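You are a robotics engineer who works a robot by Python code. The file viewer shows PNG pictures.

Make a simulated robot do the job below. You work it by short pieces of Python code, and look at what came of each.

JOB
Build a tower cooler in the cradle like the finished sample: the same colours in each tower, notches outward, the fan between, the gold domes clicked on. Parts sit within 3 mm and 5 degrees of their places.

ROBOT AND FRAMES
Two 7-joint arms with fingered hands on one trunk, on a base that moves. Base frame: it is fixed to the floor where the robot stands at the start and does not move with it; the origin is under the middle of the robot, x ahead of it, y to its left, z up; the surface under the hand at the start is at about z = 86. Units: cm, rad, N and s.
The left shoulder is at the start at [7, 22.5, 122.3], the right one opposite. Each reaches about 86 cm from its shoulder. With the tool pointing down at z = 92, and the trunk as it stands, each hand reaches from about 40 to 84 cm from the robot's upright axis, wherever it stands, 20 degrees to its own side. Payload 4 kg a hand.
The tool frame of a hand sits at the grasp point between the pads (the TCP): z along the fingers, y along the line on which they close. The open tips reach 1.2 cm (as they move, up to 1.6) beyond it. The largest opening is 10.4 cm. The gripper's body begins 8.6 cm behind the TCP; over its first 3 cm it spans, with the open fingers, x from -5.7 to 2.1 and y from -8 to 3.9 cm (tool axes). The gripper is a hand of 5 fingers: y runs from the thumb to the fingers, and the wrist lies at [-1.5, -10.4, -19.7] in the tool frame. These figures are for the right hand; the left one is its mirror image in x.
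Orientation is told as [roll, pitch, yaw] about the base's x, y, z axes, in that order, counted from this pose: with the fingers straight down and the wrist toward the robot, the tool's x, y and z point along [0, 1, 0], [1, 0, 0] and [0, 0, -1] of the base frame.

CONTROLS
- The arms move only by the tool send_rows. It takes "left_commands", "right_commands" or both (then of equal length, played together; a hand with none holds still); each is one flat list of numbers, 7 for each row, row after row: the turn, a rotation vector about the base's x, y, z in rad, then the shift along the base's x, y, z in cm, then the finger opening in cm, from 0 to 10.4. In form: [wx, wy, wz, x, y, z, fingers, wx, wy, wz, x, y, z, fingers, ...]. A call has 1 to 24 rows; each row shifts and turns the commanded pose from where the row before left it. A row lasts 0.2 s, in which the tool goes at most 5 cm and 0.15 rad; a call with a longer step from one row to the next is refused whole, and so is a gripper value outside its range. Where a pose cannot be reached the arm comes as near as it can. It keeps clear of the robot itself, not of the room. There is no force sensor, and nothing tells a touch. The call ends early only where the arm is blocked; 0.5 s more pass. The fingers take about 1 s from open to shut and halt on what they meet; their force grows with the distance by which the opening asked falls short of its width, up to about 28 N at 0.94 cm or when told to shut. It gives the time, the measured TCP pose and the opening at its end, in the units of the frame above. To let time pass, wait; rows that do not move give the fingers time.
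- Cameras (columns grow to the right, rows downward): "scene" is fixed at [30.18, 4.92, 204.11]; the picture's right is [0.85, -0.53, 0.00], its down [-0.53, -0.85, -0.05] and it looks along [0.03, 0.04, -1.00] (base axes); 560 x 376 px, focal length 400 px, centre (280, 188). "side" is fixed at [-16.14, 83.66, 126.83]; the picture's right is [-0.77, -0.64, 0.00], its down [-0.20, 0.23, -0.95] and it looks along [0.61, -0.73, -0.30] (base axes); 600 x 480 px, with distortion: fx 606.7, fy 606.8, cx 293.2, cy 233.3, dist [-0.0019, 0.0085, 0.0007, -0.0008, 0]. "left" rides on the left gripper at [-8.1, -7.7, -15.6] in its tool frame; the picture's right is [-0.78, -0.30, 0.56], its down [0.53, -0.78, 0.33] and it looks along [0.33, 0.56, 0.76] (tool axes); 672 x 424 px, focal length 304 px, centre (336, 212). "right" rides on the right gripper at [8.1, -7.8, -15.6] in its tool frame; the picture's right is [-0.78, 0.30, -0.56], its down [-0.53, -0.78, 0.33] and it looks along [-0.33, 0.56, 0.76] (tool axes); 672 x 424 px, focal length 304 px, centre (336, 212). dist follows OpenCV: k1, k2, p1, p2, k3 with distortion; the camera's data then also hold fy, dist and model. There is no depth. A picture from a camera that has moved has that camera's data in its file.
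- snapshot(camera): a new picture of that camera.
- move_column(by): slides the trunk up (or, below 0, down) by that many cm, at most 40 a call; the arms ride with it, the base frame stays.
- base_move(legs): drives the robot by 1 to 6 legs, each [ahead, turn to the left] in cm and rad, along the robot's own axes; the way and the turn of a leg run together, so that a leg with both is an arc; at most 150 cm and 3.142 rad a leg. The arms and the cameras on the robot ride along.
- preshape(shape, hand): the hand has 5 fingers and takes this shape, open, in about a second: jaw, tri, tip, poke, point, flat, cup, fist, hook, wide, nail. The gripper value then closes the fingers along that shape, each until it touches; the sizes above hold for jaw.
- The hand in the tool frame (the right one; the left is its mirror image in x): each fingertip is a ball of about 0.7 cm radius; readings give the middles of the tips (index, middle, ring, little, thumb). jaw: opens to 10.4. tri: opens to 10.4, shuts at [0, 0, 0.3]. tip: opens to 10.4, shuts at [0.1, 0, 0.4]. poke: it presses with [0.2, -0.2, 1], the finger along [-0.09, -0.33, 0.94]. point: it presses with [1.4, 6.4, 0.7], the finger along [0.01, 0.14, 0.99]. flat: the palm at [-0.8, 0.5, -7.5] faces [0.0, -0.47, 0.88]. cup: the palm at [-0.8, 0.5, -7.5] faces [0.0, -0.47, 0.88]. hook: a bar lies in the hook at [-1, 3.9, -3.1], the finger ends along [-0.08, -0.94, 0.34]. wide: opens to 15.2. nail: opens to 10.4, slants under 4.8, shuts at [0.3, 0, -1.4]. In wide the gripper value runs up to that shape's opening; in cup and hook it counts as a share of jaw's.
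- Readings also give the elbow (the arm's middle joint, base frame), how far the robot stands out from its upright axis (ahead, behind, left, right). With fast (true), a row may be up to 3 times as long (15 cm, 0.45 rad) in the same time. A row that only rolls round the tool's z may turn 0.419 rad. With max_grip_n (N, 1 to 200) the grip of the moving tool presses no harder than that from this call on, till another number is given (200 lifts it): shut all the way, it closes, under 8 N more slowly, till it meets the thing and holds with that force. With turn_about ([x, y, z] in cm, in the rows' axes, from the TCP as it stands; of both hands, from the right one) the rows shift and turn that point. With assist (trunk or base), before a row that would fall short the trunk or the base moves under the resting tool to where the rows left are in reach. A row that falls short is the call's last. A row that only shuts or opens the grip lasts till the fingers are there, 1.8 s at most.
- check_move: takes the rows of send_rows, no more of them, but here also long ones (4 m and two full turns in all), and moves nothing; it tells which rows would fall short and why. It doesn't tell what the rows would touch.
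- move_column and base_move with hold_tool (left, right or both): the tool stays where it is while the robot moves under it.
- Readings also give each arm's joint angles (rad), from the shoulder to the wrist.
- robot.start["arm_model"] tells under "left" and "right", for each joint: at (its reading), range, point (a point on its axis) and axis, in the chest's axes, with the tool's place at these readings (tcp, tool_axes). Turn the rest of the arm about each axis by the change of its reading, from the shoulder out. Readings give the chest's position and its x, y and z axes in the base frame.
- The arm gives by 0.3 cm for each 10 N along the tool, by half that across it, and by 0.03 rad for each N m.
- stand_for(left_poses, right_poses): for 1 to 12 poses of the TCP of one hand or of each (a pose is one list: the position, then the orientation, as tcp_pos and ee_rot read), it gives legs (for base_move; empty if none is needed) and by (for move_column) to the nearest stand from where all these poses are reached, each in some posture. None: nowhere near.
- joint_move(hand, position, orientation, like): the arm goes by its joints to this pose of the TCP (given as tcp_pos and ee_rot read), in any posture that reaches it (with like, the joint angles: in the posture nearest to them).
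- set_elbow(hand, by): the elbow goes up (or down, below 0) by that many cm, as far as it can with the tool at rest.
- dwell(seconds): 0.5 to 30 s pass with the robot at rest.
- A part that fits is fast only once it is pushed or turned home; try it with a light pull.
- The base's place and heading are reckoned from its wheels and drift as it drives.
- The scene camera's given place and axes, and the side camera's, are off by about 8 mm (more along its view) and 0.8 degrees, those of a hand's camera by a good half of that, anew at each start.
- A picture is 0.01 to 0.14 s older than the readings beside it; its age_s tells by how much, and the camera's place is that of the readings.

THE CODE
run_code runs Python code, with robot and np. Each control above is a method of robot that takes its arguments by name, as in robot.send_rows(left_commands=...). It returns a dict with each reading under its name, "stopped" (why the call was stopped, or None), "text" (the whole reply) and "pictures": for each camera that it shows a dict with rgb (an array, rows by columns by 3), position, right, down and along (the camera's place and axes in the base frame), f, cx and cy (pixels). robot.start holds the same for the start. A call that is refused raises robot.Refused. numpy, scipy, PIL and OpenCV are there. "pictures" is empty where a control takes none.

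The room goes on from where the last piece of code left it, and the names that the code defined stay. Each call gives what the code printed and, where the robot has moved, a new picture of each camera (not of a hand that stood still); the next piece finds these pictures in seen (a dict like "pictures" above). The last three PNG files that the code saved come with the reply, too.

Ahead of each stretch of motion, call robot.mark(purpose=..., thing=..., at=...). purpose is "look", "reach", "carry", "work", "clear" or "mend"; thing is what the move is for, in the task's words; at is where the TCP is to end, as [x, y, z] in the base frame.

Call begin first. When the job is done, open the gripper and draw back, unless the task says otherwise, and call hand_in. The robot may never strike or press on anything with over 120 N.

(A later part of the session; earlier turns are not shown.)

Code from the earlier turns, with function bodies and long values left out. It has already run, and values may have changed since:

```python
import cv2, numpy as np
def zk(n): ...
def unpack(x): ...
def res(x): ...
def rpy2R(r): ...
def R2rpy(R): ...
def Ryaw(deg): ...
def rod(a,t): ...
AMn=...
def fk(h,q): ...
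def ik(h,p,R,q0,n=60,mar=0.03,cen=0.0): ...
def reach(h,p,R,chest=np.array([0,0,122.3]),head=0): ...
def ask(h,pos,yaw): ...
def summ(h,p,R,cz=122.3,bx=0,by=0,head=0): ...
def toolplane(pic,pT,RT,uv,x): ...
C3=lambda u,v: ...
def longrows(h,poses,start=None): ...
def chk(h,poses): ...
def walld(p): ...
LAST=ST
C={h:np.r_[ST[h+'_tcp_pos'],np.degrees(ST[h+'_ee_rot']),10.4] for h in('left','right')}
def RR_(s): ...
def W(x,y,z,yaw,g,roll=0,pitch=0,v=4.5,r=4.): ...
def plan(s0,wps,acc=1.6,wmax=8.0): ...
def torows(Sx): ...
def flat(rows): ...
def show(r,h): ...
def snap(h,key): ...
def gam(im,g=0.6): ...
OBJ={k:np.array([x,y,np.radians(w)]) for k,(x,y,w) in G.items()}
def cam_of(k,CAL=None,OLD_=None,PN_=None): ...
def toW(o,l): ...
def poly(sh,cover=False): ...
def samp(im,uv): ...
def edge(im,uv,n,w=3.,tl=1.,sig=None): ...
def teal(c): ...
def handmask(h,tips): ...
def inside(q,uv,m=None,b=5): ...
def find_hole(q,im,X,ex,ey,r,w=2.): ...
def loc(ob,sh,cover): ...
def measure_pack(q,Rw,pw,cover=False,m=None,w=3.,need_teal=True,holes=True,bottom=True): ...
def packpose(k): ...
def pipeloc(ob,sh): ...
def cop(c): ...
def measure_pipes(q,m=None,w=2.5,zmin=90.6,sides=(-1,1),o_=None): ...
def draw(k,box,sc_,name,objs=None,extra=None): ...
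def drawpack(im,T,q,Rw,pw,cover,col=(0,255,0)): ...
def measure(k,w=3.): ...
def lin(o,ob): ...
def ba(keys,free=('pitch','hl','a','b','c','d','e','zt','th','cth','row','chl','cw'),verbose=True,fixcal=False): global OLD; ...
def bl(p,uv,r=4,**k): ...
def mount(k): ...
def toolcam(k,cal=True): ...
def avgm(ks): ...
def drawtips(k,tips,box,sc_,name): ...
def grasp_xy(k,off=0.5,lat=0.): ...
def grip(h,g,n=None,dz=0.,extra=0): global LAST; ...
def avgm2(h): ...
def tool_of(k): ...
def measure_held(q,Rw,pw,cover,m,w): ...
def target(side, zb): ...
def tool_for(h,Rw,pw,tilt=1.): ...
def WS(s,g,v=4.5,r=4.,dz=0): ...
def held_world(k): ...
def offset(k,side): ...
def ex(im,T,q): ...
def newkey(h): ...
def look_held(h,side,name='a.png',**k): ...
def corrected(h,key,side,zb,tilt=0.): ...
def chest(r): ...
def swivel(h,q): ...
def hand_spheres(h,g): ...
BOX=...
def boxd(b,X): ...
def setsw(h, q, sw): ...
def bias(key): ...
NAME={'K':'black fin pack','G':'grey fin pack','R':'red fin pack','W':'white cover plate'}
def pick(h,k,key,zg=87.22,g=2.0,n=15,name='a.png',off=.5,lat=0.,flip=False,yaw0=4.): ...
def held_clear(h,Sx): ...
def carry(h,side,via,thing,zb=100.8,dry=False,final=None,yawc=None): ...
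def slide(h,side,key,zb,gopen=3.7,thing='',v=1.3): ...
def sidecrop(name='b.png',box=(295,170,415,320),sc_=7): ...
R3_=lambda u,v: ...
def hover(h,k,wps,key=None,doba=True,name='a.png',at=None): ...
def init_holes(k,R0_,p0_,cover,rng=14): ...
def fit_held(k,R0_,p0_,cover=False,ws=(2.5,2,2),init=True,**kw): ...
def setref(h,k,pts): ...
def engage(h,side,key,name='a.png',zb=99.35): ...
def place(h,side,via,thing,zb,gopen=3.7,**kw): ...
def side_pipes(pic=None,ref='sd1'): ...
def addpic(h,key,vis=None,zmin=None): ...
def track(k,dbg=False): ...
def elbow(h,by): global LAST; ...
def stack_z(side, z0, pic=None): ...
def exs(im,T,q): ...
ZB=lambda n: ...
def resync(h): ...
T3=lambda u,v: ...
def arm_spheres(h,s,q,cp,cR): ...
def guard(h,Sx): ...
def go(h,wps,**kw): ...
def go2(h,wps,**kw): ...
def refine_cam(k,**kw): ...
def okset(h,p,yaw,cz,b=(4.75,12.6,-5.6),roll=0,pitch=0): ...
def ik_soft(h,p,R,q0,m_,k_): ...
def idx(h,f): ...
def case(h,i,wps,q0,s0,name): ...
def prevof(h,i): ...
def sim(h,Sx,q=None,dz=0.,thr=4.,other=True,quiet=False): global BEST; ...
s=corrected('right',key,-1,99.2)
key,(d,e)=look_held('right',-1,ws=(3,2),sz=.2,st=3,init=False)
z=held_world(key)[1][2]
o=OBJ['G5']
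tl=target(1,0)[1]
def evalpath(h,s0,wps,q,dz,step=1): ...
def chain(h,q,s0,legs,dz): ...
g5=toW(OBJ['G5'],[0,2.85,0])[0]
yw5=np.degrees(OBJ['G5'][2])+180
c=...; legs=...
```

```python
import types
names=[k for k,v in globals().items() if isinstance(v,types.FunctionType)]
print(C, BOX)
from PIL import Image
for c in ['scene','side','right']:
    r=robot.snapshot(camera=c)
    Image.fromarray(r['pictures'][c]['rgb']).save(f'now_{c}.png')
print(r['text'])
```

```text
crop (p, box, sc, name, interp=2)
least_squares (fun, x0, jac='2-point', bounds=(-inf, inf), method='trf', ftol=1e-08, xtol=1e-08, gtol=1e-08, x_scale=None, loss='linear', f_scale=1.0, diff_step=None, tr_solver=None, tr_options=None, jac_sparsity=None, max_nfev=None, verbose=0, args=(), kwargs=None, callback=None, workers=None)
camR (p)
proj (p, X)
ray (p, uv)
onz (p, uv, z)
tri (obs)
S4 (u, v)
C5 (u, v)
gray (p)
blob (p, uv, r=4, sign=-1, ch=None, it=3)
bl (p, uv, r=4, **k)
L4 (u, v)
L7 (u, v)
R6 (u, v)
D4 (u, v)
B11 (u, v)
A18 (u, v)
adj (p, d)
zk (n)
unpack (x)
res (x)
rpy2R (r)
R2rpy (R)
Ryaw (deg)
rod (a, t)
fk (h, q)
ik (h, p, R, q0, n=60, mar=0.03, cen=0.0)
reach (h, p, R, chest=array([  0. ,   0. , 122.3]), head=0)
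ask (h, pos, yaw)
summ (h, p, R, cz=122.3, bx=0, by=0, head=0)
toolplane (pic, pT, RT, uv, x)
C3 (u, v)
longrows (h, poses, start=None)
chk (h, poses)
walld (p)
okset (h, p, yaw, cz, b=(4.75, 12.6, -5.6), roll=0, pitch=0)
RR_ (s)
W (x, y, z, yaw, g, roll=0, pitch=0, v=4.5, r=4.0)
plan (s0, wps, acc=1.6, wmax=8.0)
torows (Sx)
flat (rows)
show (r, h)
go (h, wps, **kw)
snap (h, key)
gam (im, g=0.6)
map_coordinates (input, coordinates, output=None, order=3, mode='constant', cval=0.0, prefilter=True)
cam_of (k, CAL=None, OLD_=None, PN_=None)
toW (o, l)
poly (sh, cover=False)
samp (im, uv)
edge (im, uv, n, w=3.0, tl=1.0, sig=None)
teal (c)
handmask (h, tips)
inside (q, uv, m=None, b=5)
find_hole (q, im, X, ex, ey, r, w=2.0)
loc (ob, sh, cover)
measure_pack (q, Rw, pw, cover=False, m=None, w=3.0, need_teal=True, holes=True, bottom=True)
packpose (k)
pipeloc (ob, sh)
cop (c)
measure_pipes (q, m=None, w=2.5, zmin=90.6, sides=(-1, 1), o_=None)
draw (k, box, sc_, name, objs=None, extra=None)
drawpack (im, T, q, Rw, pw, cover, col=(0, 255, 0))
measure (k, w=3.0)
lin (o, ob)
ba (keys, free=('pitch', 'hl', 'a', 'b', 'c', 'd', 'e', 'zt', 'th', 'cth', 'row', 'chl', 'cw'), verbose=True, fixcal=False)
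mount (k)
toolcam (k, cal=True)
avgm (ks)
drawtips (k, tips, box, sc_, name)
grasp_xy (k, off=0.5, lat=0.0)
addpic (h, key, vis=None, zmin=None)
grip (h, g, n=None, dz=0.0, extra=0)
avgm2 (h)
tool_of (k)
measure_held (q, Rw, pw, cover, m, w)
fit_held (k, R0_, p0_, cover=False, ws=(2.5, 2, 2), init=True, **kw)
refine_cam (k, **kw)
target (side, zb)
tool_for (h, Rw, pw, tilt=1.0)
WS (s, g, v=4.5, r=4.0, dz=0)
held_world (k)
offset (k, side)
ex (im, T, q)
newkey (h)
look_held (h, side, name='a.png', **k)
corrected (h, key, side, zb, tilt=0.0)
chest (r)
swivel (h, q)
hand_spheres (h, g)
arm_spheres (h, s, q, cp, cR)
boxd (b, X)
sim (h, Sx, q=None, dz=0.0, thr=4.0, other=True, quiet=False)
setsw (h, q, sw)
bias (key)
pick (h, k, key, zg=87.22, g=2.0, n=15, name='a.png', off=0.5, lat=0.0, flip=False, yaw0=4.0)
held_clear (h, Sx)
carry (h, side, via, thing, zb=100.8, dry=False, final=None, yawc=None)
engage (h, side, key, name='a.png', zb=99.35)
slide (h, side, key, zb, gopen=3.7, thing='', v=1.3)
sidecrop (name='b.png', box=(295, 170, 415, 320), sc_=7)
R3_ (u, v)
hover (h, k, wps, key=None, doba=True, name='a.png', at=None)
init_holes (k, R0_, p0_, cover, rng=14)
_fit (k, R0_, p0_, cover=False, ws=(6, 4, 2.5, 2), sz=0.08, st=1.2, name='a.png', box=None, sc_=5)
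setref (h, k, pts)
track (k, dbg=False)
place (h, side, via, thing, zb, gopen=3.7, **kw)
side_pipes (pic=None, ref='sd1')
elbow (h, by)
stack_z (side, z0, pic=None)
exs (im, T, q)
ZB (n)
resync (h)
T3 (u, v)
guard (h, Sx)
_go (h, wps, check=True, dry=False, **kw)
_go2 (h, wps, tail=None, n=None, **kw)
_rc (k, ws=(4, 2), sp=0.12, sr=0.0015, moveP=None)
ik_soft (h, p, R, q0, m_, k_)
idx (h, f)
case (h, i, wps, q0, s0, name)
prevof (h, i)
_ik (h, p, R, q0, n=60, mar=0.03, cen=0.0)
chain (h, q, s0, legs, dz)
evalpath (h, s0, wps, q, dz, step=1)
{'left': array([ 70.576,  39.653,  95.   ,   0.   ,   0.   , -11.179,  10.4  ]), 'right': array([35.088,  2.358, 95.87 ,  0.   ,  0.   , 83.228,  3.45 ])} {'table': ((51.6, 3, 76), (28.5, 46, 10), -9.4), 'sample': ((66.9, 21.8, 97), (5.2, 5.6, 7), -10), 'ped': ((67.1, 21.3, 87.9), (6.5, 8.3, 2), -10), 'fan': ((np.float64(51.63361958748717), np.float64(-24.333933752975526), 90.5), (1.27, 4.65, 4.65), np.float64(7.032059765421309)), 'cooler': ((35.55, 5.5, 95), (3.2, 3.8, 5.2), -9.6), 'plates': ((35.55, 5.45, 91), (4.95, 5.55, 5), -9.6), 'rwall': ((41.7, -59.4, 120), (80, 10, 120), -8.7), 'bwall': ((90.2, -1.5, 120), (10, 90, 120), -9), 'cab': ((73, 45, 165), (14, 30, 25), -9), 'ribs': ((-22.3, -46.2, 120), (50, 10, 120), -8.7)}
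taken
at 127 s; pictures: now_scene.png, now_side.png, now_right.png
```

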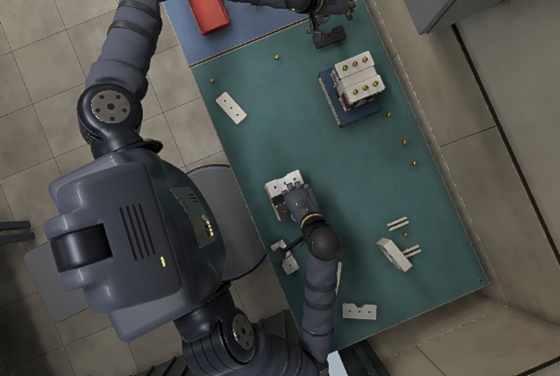

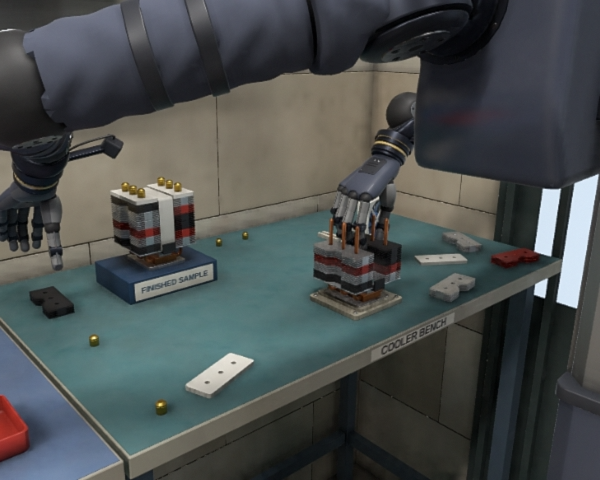

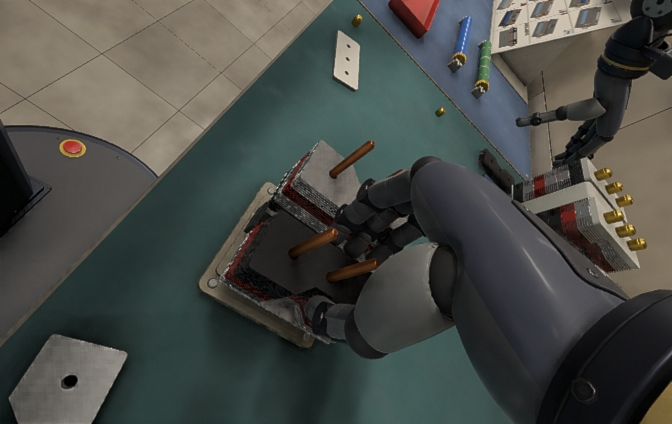

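```python
print({k:v for k,v in LAST.items() if k not in('text','pictures')})
print(AMn['right']['rg'])
import copy
L0=LAST
def fake(d,dz):
    r=dict(L0);cp,cR=chest(L0);r['chest position']=list(cp-d*cR[:,0]+[0,0,dz]);return r,-d*cR[:,0]+[0,0,dz]
for d in(0,6,10,14):
  for cz in(136,144):
    LAST,sh=fake(d,cz-131.2);s0=C['right'].copy();s0[:3]+=sh;s0[2]=max(s0[2],105)
    cp,cR=chest(LAST)
    q,_=ik('right',cR.T@(s0[:3]-cp),cR.T@RR_(s0),L0['right_joint angles'])
    for sw in(30,):
        print('d',d,'cz',cz,'sw',sw)
        q1=setsw('right',q,sw)
        chain('right',q1,s0,[('G5',[W(35,-20,102,10,8),W(35,-33.75,94,-35.8,10.4),W(35,-33.75,87.2,-35.8,10.4)]),
              ('place',[W(35,-33.75,96,-35.8,9),W(36,-10,104.5,-20,9),W(36.1,8.8,104.3,-9.6,9),W(36.1,8.8,97,-9.6,9)]),
              ('R3',[W(36.1,8.8,104,-9.6,10.4),W(30,-12,104,-15,7),W(22.9,-31.3,94,-20.8,4.8),W(22.9,-31.3,87.2,-20.8,4.8)]),
              ('place',[W(22.9,-31.3,95,-20.8,3),W(36,-14,103,30,3),W(35,2.4,104.3,83.3,3),W(35,2.4,97,83.3,3)]),
              ('G4',[W(35,2.4,104,83.3,3),W(33,-8,102,35,4),W(25.7,-9.07,94,-1,4.8),W(25.7,-9.07,87.2,-1,4.8)]),
              ('place',[W(25.7,-9.07,95,-1,3),W(32,-8,103,35,3),W(35,2.4,104.3,83.3,3),W(35,2.4,98.4,83.3,3)])],0)
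LAST=L0
```

```text
{'stopped': None, 'time': 127.4, 'left_tcp_pos': [70.72, 39.72, 95.26], 'left_ee_rot': [0.009, -0.003, -0.196], 'left_gripper_width': 10.03, 'left_shape': 'jaw', 'left_fingertips': [[-0.75, 5.87, 0.28], [1.03, 5.86, 0.44], [2.77, 5.99, 0.05], [4.21, 5.69, -1.9], [0.08, -5.86, 0.25]], 'left_joint angles': [1.129, 0.965, -1.422, 1.461, 0.979, -0.756, 0.595], 'left_elbow': [34.87, 58.58, 122.81], 'right_tcp_pos': [35.12, 2.36, 95.7], 'right_ee_rot': [-0.001, 0.0, 1.454], 'right_gripper_width': 3.42, 'right_shape': 'jaw', 'right_fingertips': [[0.63, 2.38, 0.43], [-1.11, 2.33, 0.33], [-2.8, 2.55, 0.15], [-4.17, 2.37, -1.18], [-0.01, -2.48, 0.29]], 'right_joint angles': [0.33, 0.71, -0.775, 2.278, 1.077, -1.316, -0.485], 'right_elbow': [17.15, -31.42, 107.21], "right joints allow a turn about the tool's z of": [1.396, -3.84], 'trunk travel left (down, up)': [-80.7, 13.3], 'robot x, y, heading': [4.87, 12.69, -0.103], 'stands out': [70.8, 27.0, 55.4, 50.7], 'chest position': [4.64, 12.67, 131.2], 'chest axes': [[0.9953, -0.0969, -0.0001], [0.0969, 0.9953, -0.0001], [0.0001, 0.0, 1.0]]}
[[-1.152  2.967]
 [-0.401  2.566]
 [-2.566  2.566]
 [ 0.035  2.513]
 [-2.862  2.862]
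 [-2.007  2.007]
 [-3.002  3.002]]
d 0 cz 136 sw 30
   G5 20 {'wall': 4.33, 'torso': 8.45, 'j4': 0.02, 'j6': 0.31, 'j2': 0.15, 'obs': 13.1, 'err': 0.0, 'jo': 0.66} sw 27
   place 17 {'wall': -5.67, 'torso': 6.91, 'j4': 0.0, 'j6': 0.0, 'j2': 0.14, 'obs': 9.28, 'err': 0.14, 'jo': 0.53} sw 84
   R3 17 {'wall': -10.17, 'torso': 4.13, 'j4': 0.0, 'j6': 0.0, 'j2': 0.2, 'obs': 10.11, 'err': 0.34, 'jo': 0.53} sw 162
   place 20 {'wall': -10.17, 'torso': 8.8, 'j4': 0.01, 'j6': 0.71, 'j2': 0.75, 'obs': 10.2, 'err': 0.0, 'jo': 0.66} sw 55
   G4 17 {'wall': -8.02, 'torso': 3.79, 'j4': 0.0, 'j6': 0.71, 'j2': 0.75, 'obs': 11.02, 'err': 0.11, 'jo': 0.98} sw 72
   place 17 {'wall': -8.63, 'torso': 2.8, 'j4': 0.0, 'j6': 0.77, 'j2': 0.84, 'obs': 11.46, 'err': 0.16, 'jo': 0.98} sw 65
d 0 cz 144 sw 30
   G5 20 {'wall': 5.04, 'torso': 8.8, 'j4': 0.15, 'j6': 0.42, 'j2': 0.08, 'obs': 13.1, 'err': 0.0, 'jo': 0.61} sw 24
   place 17 {'wall': 6.53, 'torso': 0.63, 'j4': 0.08, 'j6': 0.67, 'j2': -0.19, 'obs': 9.28, 'err': 0.0, 'jo': 0.65} sw -30
   R3 17 {'wall': -7.04, 'torso': 0.42, 'j4': 0.0, 'j6': 0.62, 'j2': -0.13, 'obs': 10.11, 'err': 0.03, 'jo': 0.03} sw 122
   place 20 {'wall': -9.15, 'torso': 10.13, 'j4': 0.21, 'j6': 0.97, 'j2': 0.77, 'obs': 10.2, 'err': 0.0, 'jo': 0.0} sw 63
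   G4 17 {'wall': -5.67, 'torso': 8.43, 'j4': 0.14, 'j6': 0.98, 'j2': 0.62, 'obs': 11.02, 'err': 0.0, 'jo': 0.5} sw 41
   place 17 {'wall': -6.17, 'torso': 7.21, 'j4': 0.1, 'j6': 0.99, 'j2': 0.64, 'obs': 11.46, 'err': 0.0, 'jo': 0.49} sw 64
d 6 cz 136 sw 30
   G5 20 {'wall': 4.67, 'torso': 9.67, 'j4': 0.11, 'j6': 0.31, 'j2': 0.23, 'obs': 13.1, 'err': 0.0, 'jo': 0.88} sw 24
   place 17 {'wall': 6.53, 'torso': 2.68, 'j4': 0.06, 'j6': 0.2, 'j2': -0.16, 'obs': 9.28, 'err': 0.0, 'jo': 0.91} sw -10
   R3 17 {'wall': -10.5, 'torso': 1.35, 'j4': 0.0, 'j6': 0.17, 'j2': -0.14, 'obs': 10.11, 'err': 0.14, 'jo': 0.91} sw 142
   place 20 {'wall': -10.51, 'torso': 14.58, 'j4': 0.14, 'j6': 0.84, 'j2': 0.77, 'obs': 10.2, 'err': 0.0, 'jo': 0.91} sw 65
   G4 17 {'wall': -6.86, 'torso': 8.52, 'j4': 0.03, 'j6': 0.82, 'j2': 0.77, 'obs': 11.02, 'err': 0.0, 'jo': 0.94} sw 65
   place 17 {'wall': -7.3, 'torso': 8.16, 'j4': 0.0, 'j6': 0.8, 'j2': 0.78, 'obs': 11.46, 'err': 0.0, 'jo': 0.94} sw 66
d 6 cz 144 sw 30
   G5 20 {'wall': 5.44, 'torso': 9.75, 'j4': 0.21, 'j6': 0.41, 'j2': 0.14, 'obs': 13.1, 'err': 0.0, 'jo': 0.82} sw 19
   place 17 {'wall': 6.53, 'torso': 3.49, 'j4': 0.22, 'j6': 0.58, 'j2': -0.18, 'obs': 9.28, 'err': 0.0, 'jo': 0.88} sw -18
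   R3 17 {'wall': 4.67, 'torso': 3.39, 'j4': 0.09, 'j6': 0.54, 'j2': -0.13, 'obs': 10.11, 'err': 0.0, 'jo': 0.38} sw 71
   place 20 {'wall': -3.64, 'torso': 15.54, 'j4': 0.33, 'j6': 0.79, 'j2': 0.49, 'obs': 10.2, 'err': 0.0, 'jo': 0.36} sw 51
   G4 17 {'wall': -1.36, 'torso': 11.4, 'j4': 0.26, 'j6': 0.79, 'j2': 0.39, 'obs': 11.02, 'err': 0.0, 'jo': 0.57} sw 26
   place 17 {'wall': -2.14, 'torso': 10.94, 'j4': 0.22, 'j6': 0.82, 'j2': 0.4, 'obs': 11.46, 'err': 0.0, 'jo': 0.56} sw 53
d 10 cz 136 sw 30
   G5 20 {'wall': 4.97, 'torso': 9.8, 'j4': 0.15, 'j6': 0.31, 'j2': 0.27, 'obs': 13.1, 'err': 0.0, 'jo': 1.01} sw 23
   place 17 {'wall': 6.53, 'torso': 5.27, 'j4': 0.18, 'j6': 0.2, 'j2': -0.15, 'obs': 9.28, 'err': 0.0, 'jo': 1.03} sw -4
   R3 17 {'wall': 5.29, 'torso': 4.11, 'j4': 0.0, 'j6': 0.22, 'j2': -0.13, 'obs': 10.11, 'err': 0.0, 'jo': 0.59} sw 43
   place 20 {'wall': 3.19, 'torso': 12.63, 'j4': 0.23, 'j6': 0.41, 'j2': 0.28, 'obs': 10.2, 'err': 0.0, 'jo': 0.59} sw 36
   G4 17 {'wall': 4.65, 'torso': 8.64, 'j4': 0.12, 'j6': 0.42, 'j2': 0.3, 'obs': 11.02, 'err': 0.0, 'jo': 0.65} sw 19
   place 17 {'wall': 4.11, 'torso': 8.28, 'j4': 0.09, 'j6': 0.44, 'j2': 0.31, 'obs': 11.46, 'err': 0.0, 'jo': 0.65} sw 38
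d 10 cz 144 sw 30
   G5 20 {'wall': 5.73, 'torso': 9.84, 'j4': 0.23, 'j6': 0.41, 'j2': 0.17, 'obs': 13.1, 'err': 0.0, 'jo': 0.96} sw 17
   place 17 {'wall': 6.53, 'torso': 5.25, 'j4': 0.33, 'j6': 0.55, 'j2': -0.18, 'obs': 9.28, 'err': 0.0, 'jo': 1.01} sw -12
   R3 17 {'wall': 5.29, 'torso': 5.39, 'j4': 0.18, 'j6': 0.52, 'j2': -0.12, 'obs': 10.11, 'err': 0.0, 'jo': 0.53} sw 60
   place 20 {'wall': -1.29, 'torso': 16.5, 'j4': 0.42, 'j6': 0.72, 'j2': 0.46, 'obs': 10.2, 'err': 0.0, 'jo': 0.52} sw 47
   G4 17 {'wall': 0.85, 'torso': 12.25, 'j4': 0.34, 'j6': 0.73, 'j2': 0.36, 'obs': 11.02, 'err': 0.0, 'jo': 0.68} sw 25
   place 17 {'wall': 0.01, 'torso': 11.99, 'j4': 0.3, 'j6': 0.76, 'j2': 0.36, 'obs': 11.46, 'err': 0.0, 'jo': 0.68} sw 49
d 14 cz 136 sw 30
   G5 20 {'wall': 5.33, 'torso': 9.9, 'j4': 0.16, 'j6': 0.31, 'j2': 0.3, 'obs': 13.1, 'err': 0.0, 'jo': 1.14} sw 22
   place 17 {'wall': 6.53, 'torso': 7.12, 'j4': 0.31, 'j6': 0.22, 'j2': -0.13, 'obs': 9.28, 'err': 0.0, 'jo': 1.14} sw 0
   R3 17 {'wall': 5.29, 'torso': 6.77, 'j4': 0.12, 'j6': 0.23, 'j2': -0.12, 'obs': 10.11, 'err': 0.0, 'jo': 0.72} sw 38
   place 20 {'wall': 4.15, 'torso': 14.2, 'j4': 0.33, 'j6': 0.4, 'j2': 0.32, 'obs': 10.2, 'err': 0.0, 'jo': 0.72} sw 34
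   G4 17 {'wall': 6.11, 'torso': 10.22, 'j4': 0.22, 'j6': 0.4, 'j2': 0.3, 'obs': 11.02, 'err': 0.0, 'jo': 0.78} sw 20
   place 17 {'wall': 5.55, 'torso': 9.87, 'j4': 0.19, 'j6': 0.42, 'j2': 0.3, 'obs': 11.46, 'err': 0.0, 'jo': 0.78} sw 36
d 14 cz 144 sw 30
   G5 20 {'wall': 6.02, 'torso': 9.93, 'j4': 0.23, 'j6': 0.41, 'j2': 0.2, 'obs': 13.1, 'err': 0.0, 'jo': 1.06} sw 15
   place 17 {'wall': 6.53, 'torso': 6.69, 'j4': 0.45, 'j6': 0.54, 'j2': -0.18, 'obs': 9.28, 'err': 0.0, 'jo': 1.13} sw -7
   R3 17 {'wall': 5.29, 'torso': 7.02, 'j4': 0.28, 'j6': 0.51, 'j2': -0.12, 'obs': 10.11, 'err': 0.0, 'jo': 0.68} sw 51
   place 20 {'wall': 0.73, 'torso': 16.7, 'j4': 0.52, 'j6': 0.67, 'j2': 0.44, 'obs': 10.2, 'err': 0.0, 'jo': 0.67} sw 43
   G4 17 {'wall': 2.95, 'torso': 13.15, 'j4': 0.43, 'j6': 0.68, 'j2': 0.33, 'obs': 11.02, 'err': 0.0, 'jo': 0.8} sw 24
   place 17 {'wall': 2.09, 'torso': 12.89, 'j4': 0.4, 'j6': 0.71, 'j2': 0.34, 'obs': 11.46, 'err': 0.0, 'jo': 0.8} sw 46
at 127 s; pictures: none, as the robot has not moved
```

```python
def scan(h,s,cz,d=0,sws=range(-10,181,10),q0=None):
    cp,cR=chest(L0);cp=cp-d*cR[:,0]+[0,0,cz-131.2];rg=AMn[h]['rg'];s=np.array(s,float)
    p,R=cR.T@(s[:3]-cp),cR.T@RR_(s);rs=np.random.RandomState(0);sol={}
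    for it in range(250):
        q,e=ik(h,p,R,rs.uniform(rg[:,0],rg[:,1]),n=40)
        if e>2e-3:continue
        sw=swivel(h,q);n,X,r=arm_spheres(h,s,q,cp,cR);n=np.array(n)
        wall=(np.minimum(boxd(BOX['ribs'],X),boxd(BOX['rwall'],X))-r).min();tor=(boxd((cp+cR@[-2,0,-5],(12.5,15,13),-5.6),X)-r)[n!='upper'].min()
        key=(int(round(sw/15))*15,int(np.sign(q[5])))
        if key not in sol: sol[key]=(q,wall,tor)
    for k in sorted(sol,key=lambda k:(k[1],k[0])): print('   ',k,sol[k][0].round(2),'wall %.0f torso %.0f'%sol[k][1:])
    return sol
for nm,s in[('G5 234',[34.7,-34.15,87.2,0,0,234.2,4.8]),('left 263',[36,8.4,102,0,0,263,4])]:
    for cz in(138,):
        print(nm,cz);scan('right',s,cz)
```

```text
G5 234 138
    (-135, -1) [ 1.43 -0.25  2.5   1.68 -2.58 -0.25  1.71] wall 6 torso 21
    (-120, -1) [ 1.32 -0.37  2.31  1.68 -2.06 -0.38  1.32] wall 6 torso 19
    (-30, -1) [ 0.17 -0.27  0.68  1.68 -0.96 -1.53  1.4 ] wall 6 torso 6
    (-15, -1) [ 0.13 -0.22  0.6   1.68 -0.9  -1.59  1.45] wall 6 torso 7
    (0, -1) [ 0.03 -0.04  0.4   1.68 -0.7  -1.74  1.59] wall 6 torso 9
    (15, -1) [-0.03  0.16  0.2   1.68 -0.47 -1.87  1.79] wall 6 torso 12
    (30, -1) [-0.05  0.44 -0.07  1.68 -0.11 -1.96  2.09] wall 6 torso 17
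    (45, -1) [-0.04  0.5  -0.13  1.68 -0.04 -1.96  2.16] wall 6 torso 18
    (60, -1) [ 0.1   0.82 -0.55  1.68  0.41 -1.89  2.54] wall -0 torso 24
    (75, -1) [ 0.3   0.97 -0.88  1.68  0.62 -1.79  2.72] wall -3 torso 26
    (90, -1) [ 0.42  1.01 -1.06  1.68  0.71 -1.74  2.79] wall -4 torso 27
    (105, -1) [ 0.66  1.06 -1.39  1.68  0.84 -1.64  2.89] wall -4 torso 28
    (-135, 1) [ 1.44 -0.24  2.52  1.68  0.5   0.24 -1.38] wall 6 torso 21
    (-120, 1) [ 1.35 -0.34  2.36  1.68  0.99  0.34 -1.76] wall 6 torso 20
    (-30, 1) [ 0.24 -0.34  0.79  1.68  2.1   1.45 -1.79] wall 6 torso 6
    (-15, 1) [ 0.12 -0.21  0.59  1.68  2.26  1.6  -1.69] wall 6 torso 7
    (0, 1) [ 0.05 -0.08  0.44  1.68  2.4   1.72 -1.58] wall 6 torso 8
    (15, 1) [-0.04  0.22  0.14  1.68  2.75  1.9  -1.29] wall 6 torso 13
    (30, 1) [-0.05  0.29  0.08  1.68  2.83  1.92 -1.22] wall 6 torso 14
    (60, 1) [ 0.05  0.76 -0.44  1.68 -2.82  1.92 -0.68] wall 1 torso 23
    (75, 1) [ 0.14  0.87 -0.63  1.68 -2.67  1.87 -0.55] wall -1 torso 25
    (90, 1) [ 0.58  1.05 -1.29  1.68 -2.34  1.68 -0.28] wall -4 torso 27
    (105, 1) [ 0.77  1.06 -1.54  1.68 -2.25  1.6  -0.21] wall -4 torso 28
    (120, 1) [ 1.18  1.01 -2.1   1.68 -2.07  1.41 -0.09] wall -3 torso 29
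    (135, 1) [ 1.42  0.88 -2.48  1.68 -1.92  1.23 -0.  ] wall -1 torso 29
left 263 138
    (90, -1) [ 1.35 -0.04 -1.91  1.81  1.51 -1.92 -2.75] wall 25 torso 16
    (105, -1) [ 1.58 -0.15 -2.1   1.81  1.7  -1.65 -2.76] wall 25 torso 16
    (120, -1) [ 1.72 -0.23 -2.21  1.81  1.83 -1.48 -2.79] wall 26 torso 16
    (90, 1) [ 1.3  -0.02 -1.86  1.81 -1.68  1.98  0.38] wall 24 torso 16
    (105, 1) [ 1.55 -0.13 -2.08  1.81 -1.46  1.68  0.39] wall 25 torso 16
    (120, 1) [ 1.65 -0.18 -2.16  1.81 -1.38  1.57  0.37] wall 26 torso 16
    (135, 1) [ 1.88 -0.36 -2.34  1.81 -1.15  1.28  0.28] wall 27 torso 16
at 127 s; pictures: none, as the robot has not moved
```

```python
for nm,h,s,cz,d in[('place ends','right',[36.1,8.8,102.6,0,0,-9.6,9],144,0),('place ends low','right',[36.1,8.8,97,0,0,-9.6,9],144,0),('G5 ends','right',[35,-33.75,87.2,0,0,-35.8,9],144,0),('K1 place','left',[36.1,8.8,102.6,0,0,-9.6,9],144,0),('K1 pick','left',[71.6,39.1,87.2,0,0,-11.3,9],144,0),('G5 normal','right',[34.7,-34.15,87.2,0,0,234.2,4.8],144,0)]:
    print(nm,cz);scan(h,s,cz,d)
print(robot.check_move(right_commands=[0,0,0,0,0,9,3.45, 0,0,np.radians(-92.9),1,6.4,-13+ (102.6-104.87),9])['text'])
```

```text
.37 -1.54  2.03 -0.19 -1.69  1.58] wall 13 torso 9
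    (60, -1) [ 0.68  0.35 -1.77  2.03 -0.03 -1.72  1.81] wall 14 torso 10
    (75, -1) [ 0.98  0.25 -2.07  2.03  0.2  -1.69  2.13] wall 18 torso 10
    (90, -1) [ 1.07  0.19 -2.16  2.03  0.27 -1.67  2.24] wall 20 torso 10
    (105, -1) [ 1.29  0.01 -2.38  2.03  0.46 -1.56  2.53] wall 24 torso 10
    (-45, 1) [-0.59 -0.35 -0.49  2.03  2.37  0.99 -2.76] wall 26 torso 1
    (-30, 1) [-0.42 -0.09 -0.67  2.03  2.43  1.21 -2.49] wall 24 torso 6
    (-15, 1) [-0.24  0.1  -0.85  2.03  2.53  1.38 -2.26] wall 21 torso 7
    (15, 1) [ 0.05  0.28 -1.14  2.03  2.7   1.57 -1.95] wall 15 torso 8
    (30, 1) [ 0.26  0.35 -1.35  2.03  2.83  1.65 -1.74] wall 14 torso 8
    (90, 1) [ 1.22  0.08 -2.31  2.03 -2.75  1.6  -0.71] wall 24 torso 10
    (105, 1) [ 1.24  0.06 -2.33  2.03 -2.73  1.59 -0.68] wall 24 torso 10
    (120, 1) [ 1.43 -0.16 -2.52  2.03 -2.57  1.44 -0.41] wall 25 torso 10
G5 ends 144
    (-120, -1) [ 1.15 -0.08  2.51  1.73 -0.01 -1.04 -2.14] wall 7 torso 19
    (-105, -1) [ 1.15 -0.09  2.51  1.73 -0.01 -1.04 -2.14] wall 7 torso 19
    (-90, -1) [ 1.02 -0.23  2.31  1.73  0.04 -1.04 -1.9 ] wall 7 torso 16
    (-15, -1) [-0.09 -0.25  0.86  1.73  0.18 -0.88 -0.46] wall 7 torso 7
    (0, -1) [-0.16 -0.19  0.77  1.73  0.18 -0.87 -0.35] wall 7 torso 7
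    (15, -1) [-0.28 -0.04  0.58  1.73  0.16 -0.83 -0.08] wall 7 torso 8
    (30, -1) [-0.38  0.15  0.39  1.73  0.13 -0.8   0.23] wall 7 torso 11
    (45, -1) [-0.42  0.25  0.3   1.73  0.11 -0.78  0.4 ] wall 7 torso 13
    (60, -1) [-0.47  0.61 -0.01  1.73  0.02 -0.76  0.95] wall 3 torso 20
    (75, -1) [-0.47  0.65 -0.05  1.73  0.01 -0.76  1.01] wall 2 torso 21
    (90, -1) [-0.34  0.99 -0.47  1.73 -0.09 -0.77  1.55] wall -4 torso 26
    (105, -1) [ 2.88  2.08  2.52  1.73 -0.11 -0.78  1.68] wall -6 torso 26
    (120, -1) [ 0.32  1.22 -1.4   1.73 -0.16 -0.82  2.09] wall -7 torso 28
    (135, -1) [ 0.5   1.22 -1.64  1.73 -0.16 -0.83  2.18] wall -7 torso 28
    (150, -1) [ 1.15  1.07 -2.5   1.73 -0.18 -0.89  2.59] wall -5 torso 28
K1 place 144
    (-45, -1) [-0.58 -0.37 -0.59  2.17 -0.71 -1.14  0.17] wall 42 torso 1
    (-30, -1) [-0.46 -0.21 -0.67  2.17 -0.67 -1.27  0.34] wall 42 torso 2
    (-15, -1) [-0.34 -0.07 -0.76  2.17 -0.62 -1.39  0.5 ] wall 42 torso 3
    (0, -1) [-0.11  0.13 -0.95  2.17 -0.5  -1.56  0.78] wall 42 torso 4
    (15, -1) [ 0.11  0.25 -1.14  2.17 -0.37 -1.67  1.02] wall 42 torso 6
    (30, -1) [ 0.43  0.34 -1.43  2.17 -0.16 -1.76  1.34] wall 42 torso 8
    (45, -1) [ 0.63  0.35 -1.61  2.17 -0.03 -1.78  1.54] wall 42 torso 8
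    (60, -1) [ 0.71  0.34 -1.68  2.17  0.02 -1.78  1.63] wall 42 torso 8
    (75, -1) [ 1.02  0.27 -1.96  2.17  0.23 -1.74  1.95] wall 42 torso 8
    (90, -1) [ 1.19  0.18 -2.11  2.17  0.35 -1.68  2.15] wall 42 torso 8
    (105, -1) [ 1.45 -0.01 -2.33  2.17  0.52 -1.53  2.45] wall 42 torso 8
    (135, -1) [ 1.72 -0.33 -2.53  2.17  0.67 -1.28  2.82] wall 42 torso 8
    (-45, 1) [-0.58 -0.37 -0.59  2.17  2.43  1.14 -2.97] wall 42 torso 1
    (-30, 1) [-0.37 -0.11 -0.73  2.17  2.5   1.35 -2.69] wall 42 torso 3
    (-15, 1) [-0.19  0.07 -0.89  2.17  2.6   1.51 -2.46] wall 42 torso 4
    (15, 1) [ 0.2   0.29 -1.22  2.17  2.83  1.7  -2.03] wall 42 torso 6
    (75, 1) [ 1.13  0.22 -2.06  2.17 -2.83  1.7  -1.07] wall 42 torso 8
    (90, 1) [ 1.14  0.21 -2.07  2.17 -2.82  1.7  -1.05] wall 42 torso 8
    (105, 1) [ 1.36  0.07 -2.26  2.17 -2.67  1.59 -0.8 ] wall 42 torso 8
    (120, 1) [ 1.59 -0.16 -2.44  2.17 -2.53  1.41 -0.5 ] wall 42 torso 8
    (135, 1) [ 1.67 -0.26 -2.5   2.17 -2.49  1.33 -0.39] wall 42 torso 8
K1 pick 144
    (-135, -1) [ 1.2   0.01  2.54  0.74 -0.91 -0.47 -1.83] wall 69 torso 21
    (-120, -1) [ 1.16 -0.04  2.35  0.74 -0.81 -0.53 -1.73] wall 69 torso 20
    (-105, -1) [ 1.01 -0.13  1.87  0.74 -0.56 -0.64 -1.47] wall 67 torso 17
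    (-75, -1) [ 0.91 -0.15  1.6   0.74 -0.43 -0.69 -1.33] wall 66 torso 16
    (-45, -1) [ 0.69 -0.08  0.94  0.74 -0.07 -0.75 -0.97] wall 68 torso 13
    (-30, -1) [ 0.64 -0.04  0.77  0.74  0.03 -0.75 -0.87] wall 69 torso 13
    (-15, -1) [ 0.57  0.07  0.43  0.74  0.22 -0.74 -0.68] wall 69 torso 13
    (0, -1) [ 0.54  0.14  0.22  0.74  0.34 -0.71 -0.55] wall 70 torso 14
    (15, -1) [ 0.54  0.2   0.08  0.74  0.42 -0.69 -0.47] wall 70 torso 15
    (30, -1) [ 0.56  0.36 -0.38  0.74  0.66 -0.6  -0.22] wall 71 torso 17
    (45, -1) [ 0.58  0.39 -0.47  0.74  0.71 -0.58 -0.17] wall 71 torso 18
    (60, -1) [ 0.64  0.47 -0.77  0.74  0.85 -0.5  -0.02] wall 72 torso 20
    (75, -1) [ 0.76  0.54 -1.15  0.74  1.02 -0.4   0.15] wall 72 torso 21
    (90, -1) [ 0.88  0.57 -1.51  0.74  1.16 -0.3   0.31] wall 73 torso 23
    (105, -1) [ 0.94  0.57 -1.69  0.74  1.23 -0.24  0.39] wall 73 torso 23
    (120, -1) [ 1.02  0.55 -1.9   0.74  1.3  -0.18  0.49] wall 73 torso 24
    (135, -1) [ 1.12  0.51 -2.22  0.74  1.36 -0.07  0.69] wall 72 torso 24
    (150, -1) [ 1.18  0.45 -2.45  0.74 -0.7  -0.01  2.96] wall 72 torso 24
    (-135, 1) [1.19 0.   2.51 0.74 2.25 0.48 1.33] wall 69 torso 21
    (-120, 1) [ 1.14 -0.05  2.31  0.74  2.35  0.54  1.43] wall 69 torso 20
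    (-105, 1) [ 1.02 -0.13  1.9   0.74  2.56  0.64  1.65] wall 67 torso 17
    (-75, 1) [ 0.86 -0.14  1.46  0.74  2.79  0.71  1.89] wall 66 torso 15
    (0, 1) [ 0.54  0.16  0.18  0.74 -2.78  0.71  2.61] wall 70 torso 14
    (15, 1) [ 0.54  0.2   0.06  0.74 -2.71  0.69  2.68] wall 70 torso 15
    (30, 1) [ 0.54  0.29 -0.17  0.74 -2.59  0.65  2.81] wall 71 torso 16
    (75, 1) [ 0.77  0.55 -1.19  0.74 -2.11  0.39 -2.97] wall 72 torso 22
    (90, 1) [ 0.79  0.55 -1.25  0.74 -2.08  0.37 -2.95] wall 73 torso 22
    (105, 1) [ 0.98  0.56 -1.79  0.74 -1.88  0.21 -2.71] wall 73 torso 24
    (120, 1) [ 1.    0.56 -1.86  0.74 -1.85  0.19 -2.67] wall 73 torso 24
    (135, 1) [ 1.17  0.46 -2.41  0.74 -2.26  0.01 -1.8 ] wall 72 torso 24
    (150, 1) [ 1.18  0.45 -2.45  0.74  2.71  0.01 -0.46] wall 72 torso 24
G5 normal 144
    (-135, -1) [ 1.29 -0.19  2.53  1.48 -2.83 -0.26  2.01] wall 6 torso 20
    (-105, -1) [ 1.11 -0.36  2.2   1.48 -2.03 -0.44  1.44] wall 6 torso 17
    (-45, -1) [ 0.28 -0.35  0.92  1.48 -1.09 -1.26  1.45] wall 6 torso 6
    (-30, -1) [ 0.15 -0.23  0.67  1.48 -0.92 -1.42  1.55] wall 6 torso 7
    (-15, -1) [ 0.11 -0.17  0.58  1.48 -0.85 -1.48  1.6 ] wall 6 torso 7
    (0, -1) [-0.01  0.08  0.26  1.48 -0.54 -1.67  1.83] wall 6 torso 11
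    (30, -1) [-0.03  0.26  0.06  1.48 -0.32 -1.75  2.  ] wall 6 torso 14
    (60, -1) [ 0.03  0.6  -0.37  1.48  0.13 -1.78  2.37] wall 5 torso 20
    (75, -1) [ 0.14  0.76 -0.66  1.48  0.37 -1.73  2.56] wall 1 torso 23
    (90, -1) [ 0.31  0.87 -0.96  1.48  0.57 -1.66  2.71] wall -1 torso 25
    (105, -1) [ 0.66  0.94 -1.51  1.48  0.82 -1.5   2.9 ] wall -2 torso 27
    (-135, 1) [ 1.28 -0.2   2.51  1.48  0.4   0.27 -1.21] wall 6 torso 20
    (-120, 1) [ 1.2  -0.29  2.35  1.48  0.84  0.34 -1.53] wall 6 torso 18
    (-105, 1) [ 1.1  -0.37  2.18  1.48  1.15  0.46 -1.72] wall 6 torso 16
    (-30, 1) [ 0.25 -0.33  0.87  1.48  2.08  1.3  -1.67] wall 6 torso 6
    (-15, 1) [ 0.1  -0.16  0.58  1.48  2.3   1.49 -1.54] wall 6 torso 7
    (0, 1) [ 0.    0.05  0.3   1.48  2.56  1.65 -1.35] wall 6 torso 10
    (15, 1) [-0.03  0.2   0.12  1.48  2.75  1.73 -1.2 ] wall 6 torso 13
    (30, 1) [-0.03  0.27  0.04  1.48  2.83  1.75 -1.13] wall 6 torso 14
    (60, 1) [ 0.11  0.72 -0.58  1.48 -2.83  1.75 -0.63] wall 2 torso 22
    (75, 1) [ 0.17  0.78 -0.71  1.48 -2.73  1.72 -0.55] wall 1 torso 23
    (90, 1) [ 0.56  0.94 -1.35  1.48 -2.38  1.55 -0.29] wall -2 torso 26
    (105, 1) [ 0.62  0.94 -1.44  1.48 -2.35  1.52 -0.26] wall -2 torso 27
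    (120, 1) [ 0.9   0.93 -1.87  1.48 -2.17  1.38 -0.15] wall -2 torso 28
    (135, 1) [ 1.27  0.75 -2.5   1.48 -1.89  1.1   0.  ] wall 2 torso 28
    (150, 1) [ 1.29  0.73 -2.53  1.48 -1.87  1.07  0.01] wall 3 torso 28
every row is in reach
right fingertips at the last pose, as now bent (base frame): [[38.6, 9.0, 89.2], [38.2, 7.3, 89.3], [38.1, 5.6, 89.5], [37.8, 4.2, 90.8], [33.6, 9.2, 89.3]]
at 127 s; pictures: scene, side
```

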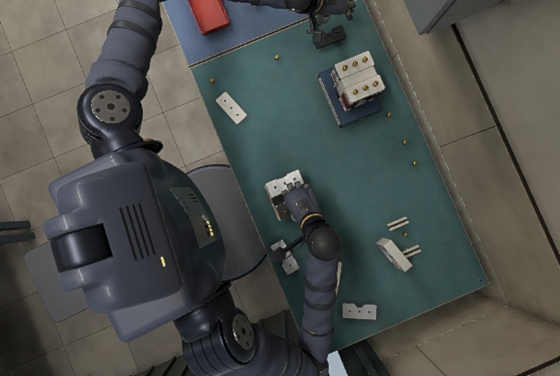

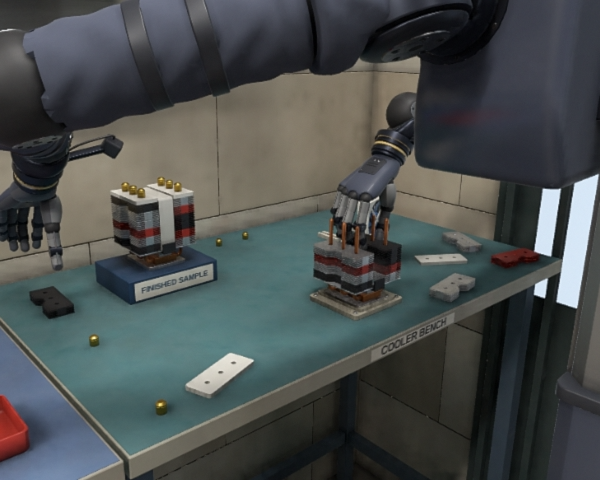

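```python
LAST=L0
robot.mark(purpose='clear',thing='black fin pack',at=[35.1,2.36,108.5])
def column(by):
    global LAST
    z0=LAST['chest position'][2];r=robot.move_column(by=by);LAST=r;dz=r['chest position'][2]-z0
    for h in C: C[h][2]+=dz
    show(r,'right');show(r,'left');return r
r=column(12.8)
q=np.array(LAST['right_joint angles']);s0=C['right'].copy()
BOX['plates']=((35.55,5.45,91),(4.95,5.55,4.9),-9.6)
for sw in(None,40,32):
    q1=q if sw is None else setsw('right',q,sw);print('sw',swivel('right',q1))
    for via in([W(38,-16,102,15,8)],[W(42,-16,101,15,8)],[W(35,-12,101,5,8)]):
        chain('right',q1,s0,[('G5',via+[W(35,-33.75,93,-35.8,10.4),W(35,-33.75,87.2,-35.8,10.4)])],0)
```

```text
t 129.5 stop None right tcp [35.27, 2.42, 108.55] [ 0.06  0.11 83.31] w 3.46 elbow [17.26, -31.52, 119.98] wall 13.9 chest 144.06 err [ 0.18  0.06 -0.18]
 t 129.5 stop None left tcp [70.67, 39.79, 107.94] [  0.52  -0.17 -11.23] w 10.03 elbow [34.83, 58.43, 135.46] wall 105.4 chest 144.06 err [0.09 0.14 0.08]
sw 50.73447564092525
   G5 20 {'wall': -3.81, 'torso': 9.26, 'j4': 0.18, 'j6': 0.7, 'j2': 0.48, 'obs': 13.1, 'err': 0.0, 'jo': 0.58} sw 56
   G5 20 {'wall': -2.43, 'torso': 9.72, 'j4': 0.22, 'j6': 0.7, 'j2': 0.48, 'obs': 13.1, 'err': 0.0, 'jo': 0.62} sw 56
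   G5 20 {'wall': -1.67, 'torso': 7.92, 'j4': 0.12, 'j6': 0.7, 'j2': 0.52, 'obs': 13.1, 'err': 0.0, 'jo': 0.56} sw 59
sw 40.30333567911193
   G5 20 {'wall': 1.09, 'torso': 9.26, 'j4': 0.18, 'j6': 0.55, 'j2': 0.25, 'obs': 13.1, 'err': 0.0, 'jo': 0.62} sw 38
   G5 20 {'wall': 2.04, 'torso': 9.72, 'j4': 0.22, 'j6': 0.55, 'j2': 0.26, 'obs': 13.1, 'err': 0.0, 'jo': 0.67} sw 38
   G5 20 {'wall': 2.67, 'torso': 7.92, 'j4': 0.12, 'j6': 0.55, 'j2': 0.29, 'obs': 13.1, 'err': 0.0, 'jo': 0.58} sw 41
sw 32.14965008576671
   G5 20 {'wall': 5.27, 'torso': 9.26, 'j4': 0.18, 'j6': 0.44, 'j2': 0.12, 'obs': 13.1, 'err': 0.0, 'jo': 0.66} sw 27
   G5 20 {'wall': 5.99, 'torso': 9.72, 'j4': 0.22, 'j6': 0.44, 'j2': 0.13, 'obs': 13.1, 'err': 0.0, 'jo': 0.72} sw 28
   G5 20 {'wall': 6.49, 'torso': 7.92, 'j4': 0.12, 'j6': 0.44, 'j2': 0.16, 'obs': 13.1, 'err': 0.0, 'jo': 0.6} sw 30
at 130 s; pictures: scene, right, left, side
```

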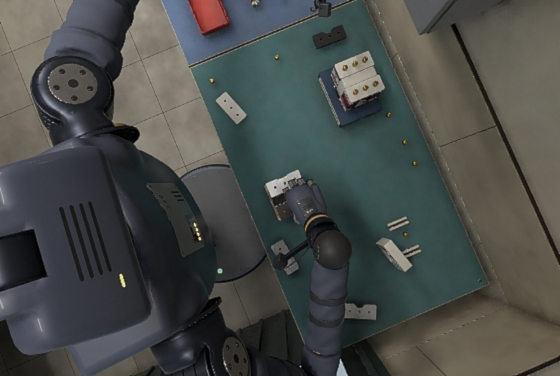

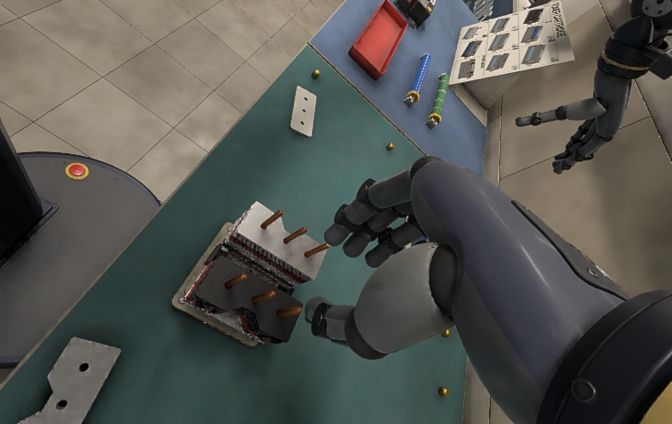

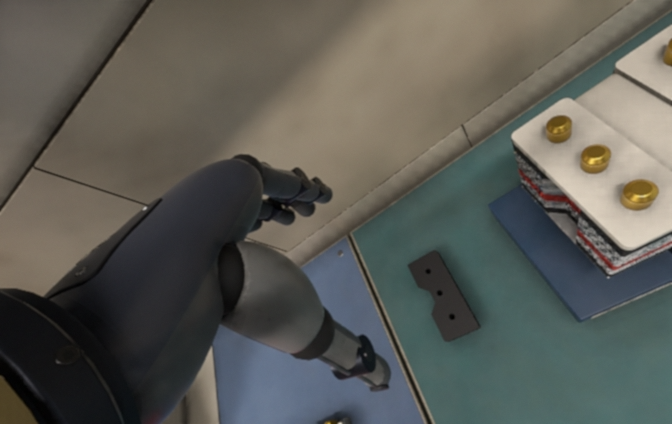

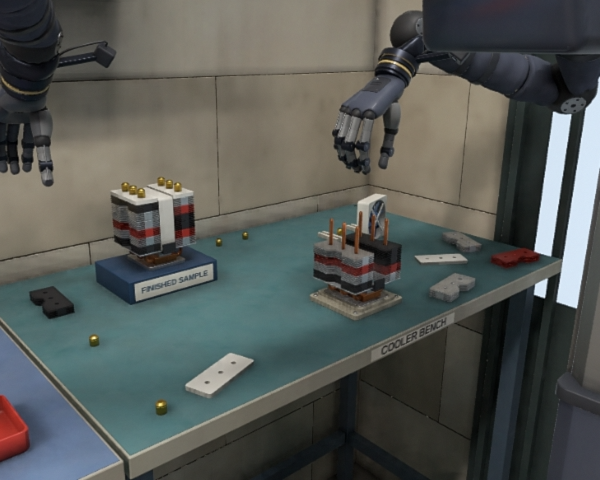

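```python
h='right'
print(np.degrees(OBJ['G5'][2]),OBJ['G5'])
robot.mark(purpose='reach',thing=NAME['G'],at=[35.0,-33.75,87.2])
elbow(h,-4.5)
q=np.array(LAST['right_joint angles']);s0=C['right'].copy()
for via in([W(38,-10,103,8,8)],[W(40,-14,101,8,8)],[W(42,-10,101,10,8)]):
    chain('right',q,s0,[('G5',via+[W(35,-33.75,93,-35.8,10.4)])],0)
    sim(h,plan(s0,via+[W(35,-33.75,93,-35.8,10.4)]))
```

```text
-125.79515866618483 [ 35.028 -33.794  -2.196]
 t 130.4 stop None right tcp [35.27, 2.53, 108.66] [ 0.06 -0.11 83.31] w 3.46 elbow [13.65, -26.22, 115.42] wall 18.6 chest 144.04 err [ 0.18  0.17 -0.07]
  swivel 35
   G5 19 {'wall': 5.99, 'torso': 8.74, 'j4': 0.14, 'j6': 0.48, 'j2': 0.26, 'obs': 17.0, 'err': 0.0, 'jo': 0.64} sw 36
  sim right 19 rows ikerr 0.001 sw 36 elbow [ -3. -18. 115.] q2 0.25 near limits {4: 0.14} {}
   G5 19 {'wall': 5.27, 'torso': 9.45, 'j4': 0.2, 'j6': 0.48, 'j2': 0.22, 'obs': 17.15, 'err': 0.0, 'jo': 0.68} sw 34
  sim right 19 rows ikerr 0.001 sw 33 elbow [ -3. -17. 114.] q2 0.21 near limits {4: 0.2} {}
   G5 19 {'wall': 6.48, 'torso': 9.67, 'j4': 0.22, 'j6': 0.48, 'j2': 0.25, 'obs': 15.49, 'err': 0.0, 'jo': 0.69} sw 36
  sim right 19 rows ikerr 0.001 sw 35 elbow [ -3. -18. 114.] q2 0.24 near limits {} {}
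at 130 s; pictures: scene, side
```

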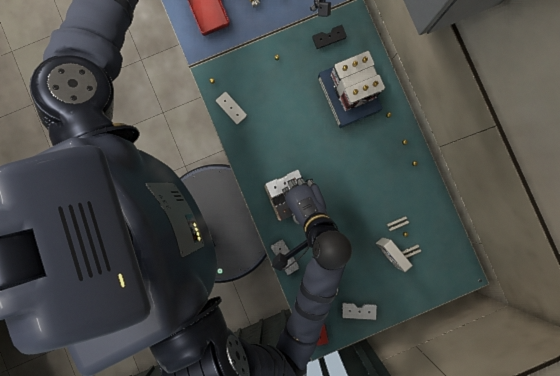

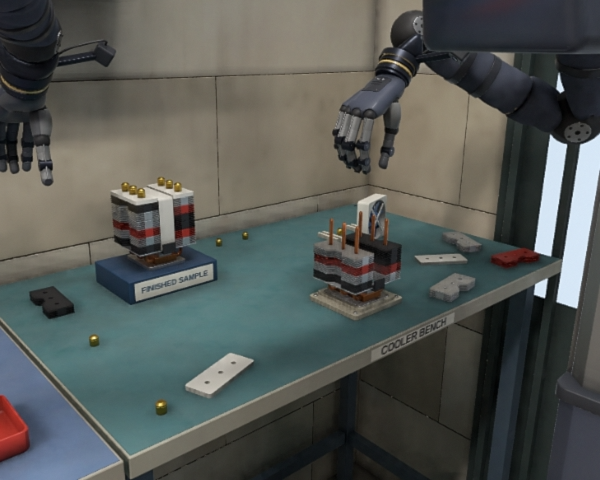

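```python
ZM=95.8
key=hover(h,'G5',[W(40.5,-11,102,8,8),W(35,-33.8,93.5,-35.8,10.4,r=2.5),W(34.95,-33.85,91,-35.8,10.4,v=2)],doba=False)
print(bias(key),LAST['right_fingertips'],LAST['right_joint angles'])
```

```text
t 134.8 stop None right tcp [35.18, -33.8, 90.82] [ -0.06   0.11 -35.92] w 10.38 elbow [-2.92, -17.22, 114.29] wall 24.9 chest 144.04 err [ 0.23  0.05 -0.18]
  cam {'W2': 30, 'G5': 41} res 0.47 marks None PN [0.09 0.02 0.07] [ 0.04 -0.04  0.15] tool-cmd [ 0.09  0.12 -0.28] [0.02 0.12 0.02] P-ref [0.01 0.   0.04]
(array([ 0.091,  0.117, -0.283]), array([0.019, 0.119, 0.016])) [[0.54, 5.8, 0.29], [-1.09, 5.98, 0.44], [-2.85, 5.99, -0.07], [-4.21, 5.72, -1.89], [-0.03, -5.98, 0.17]] [-0.426, 0.223, 0.358, 1.857, 0.141, -0.899, 0.333]
at 135 s; pictures: scene, right, side, a.png
```

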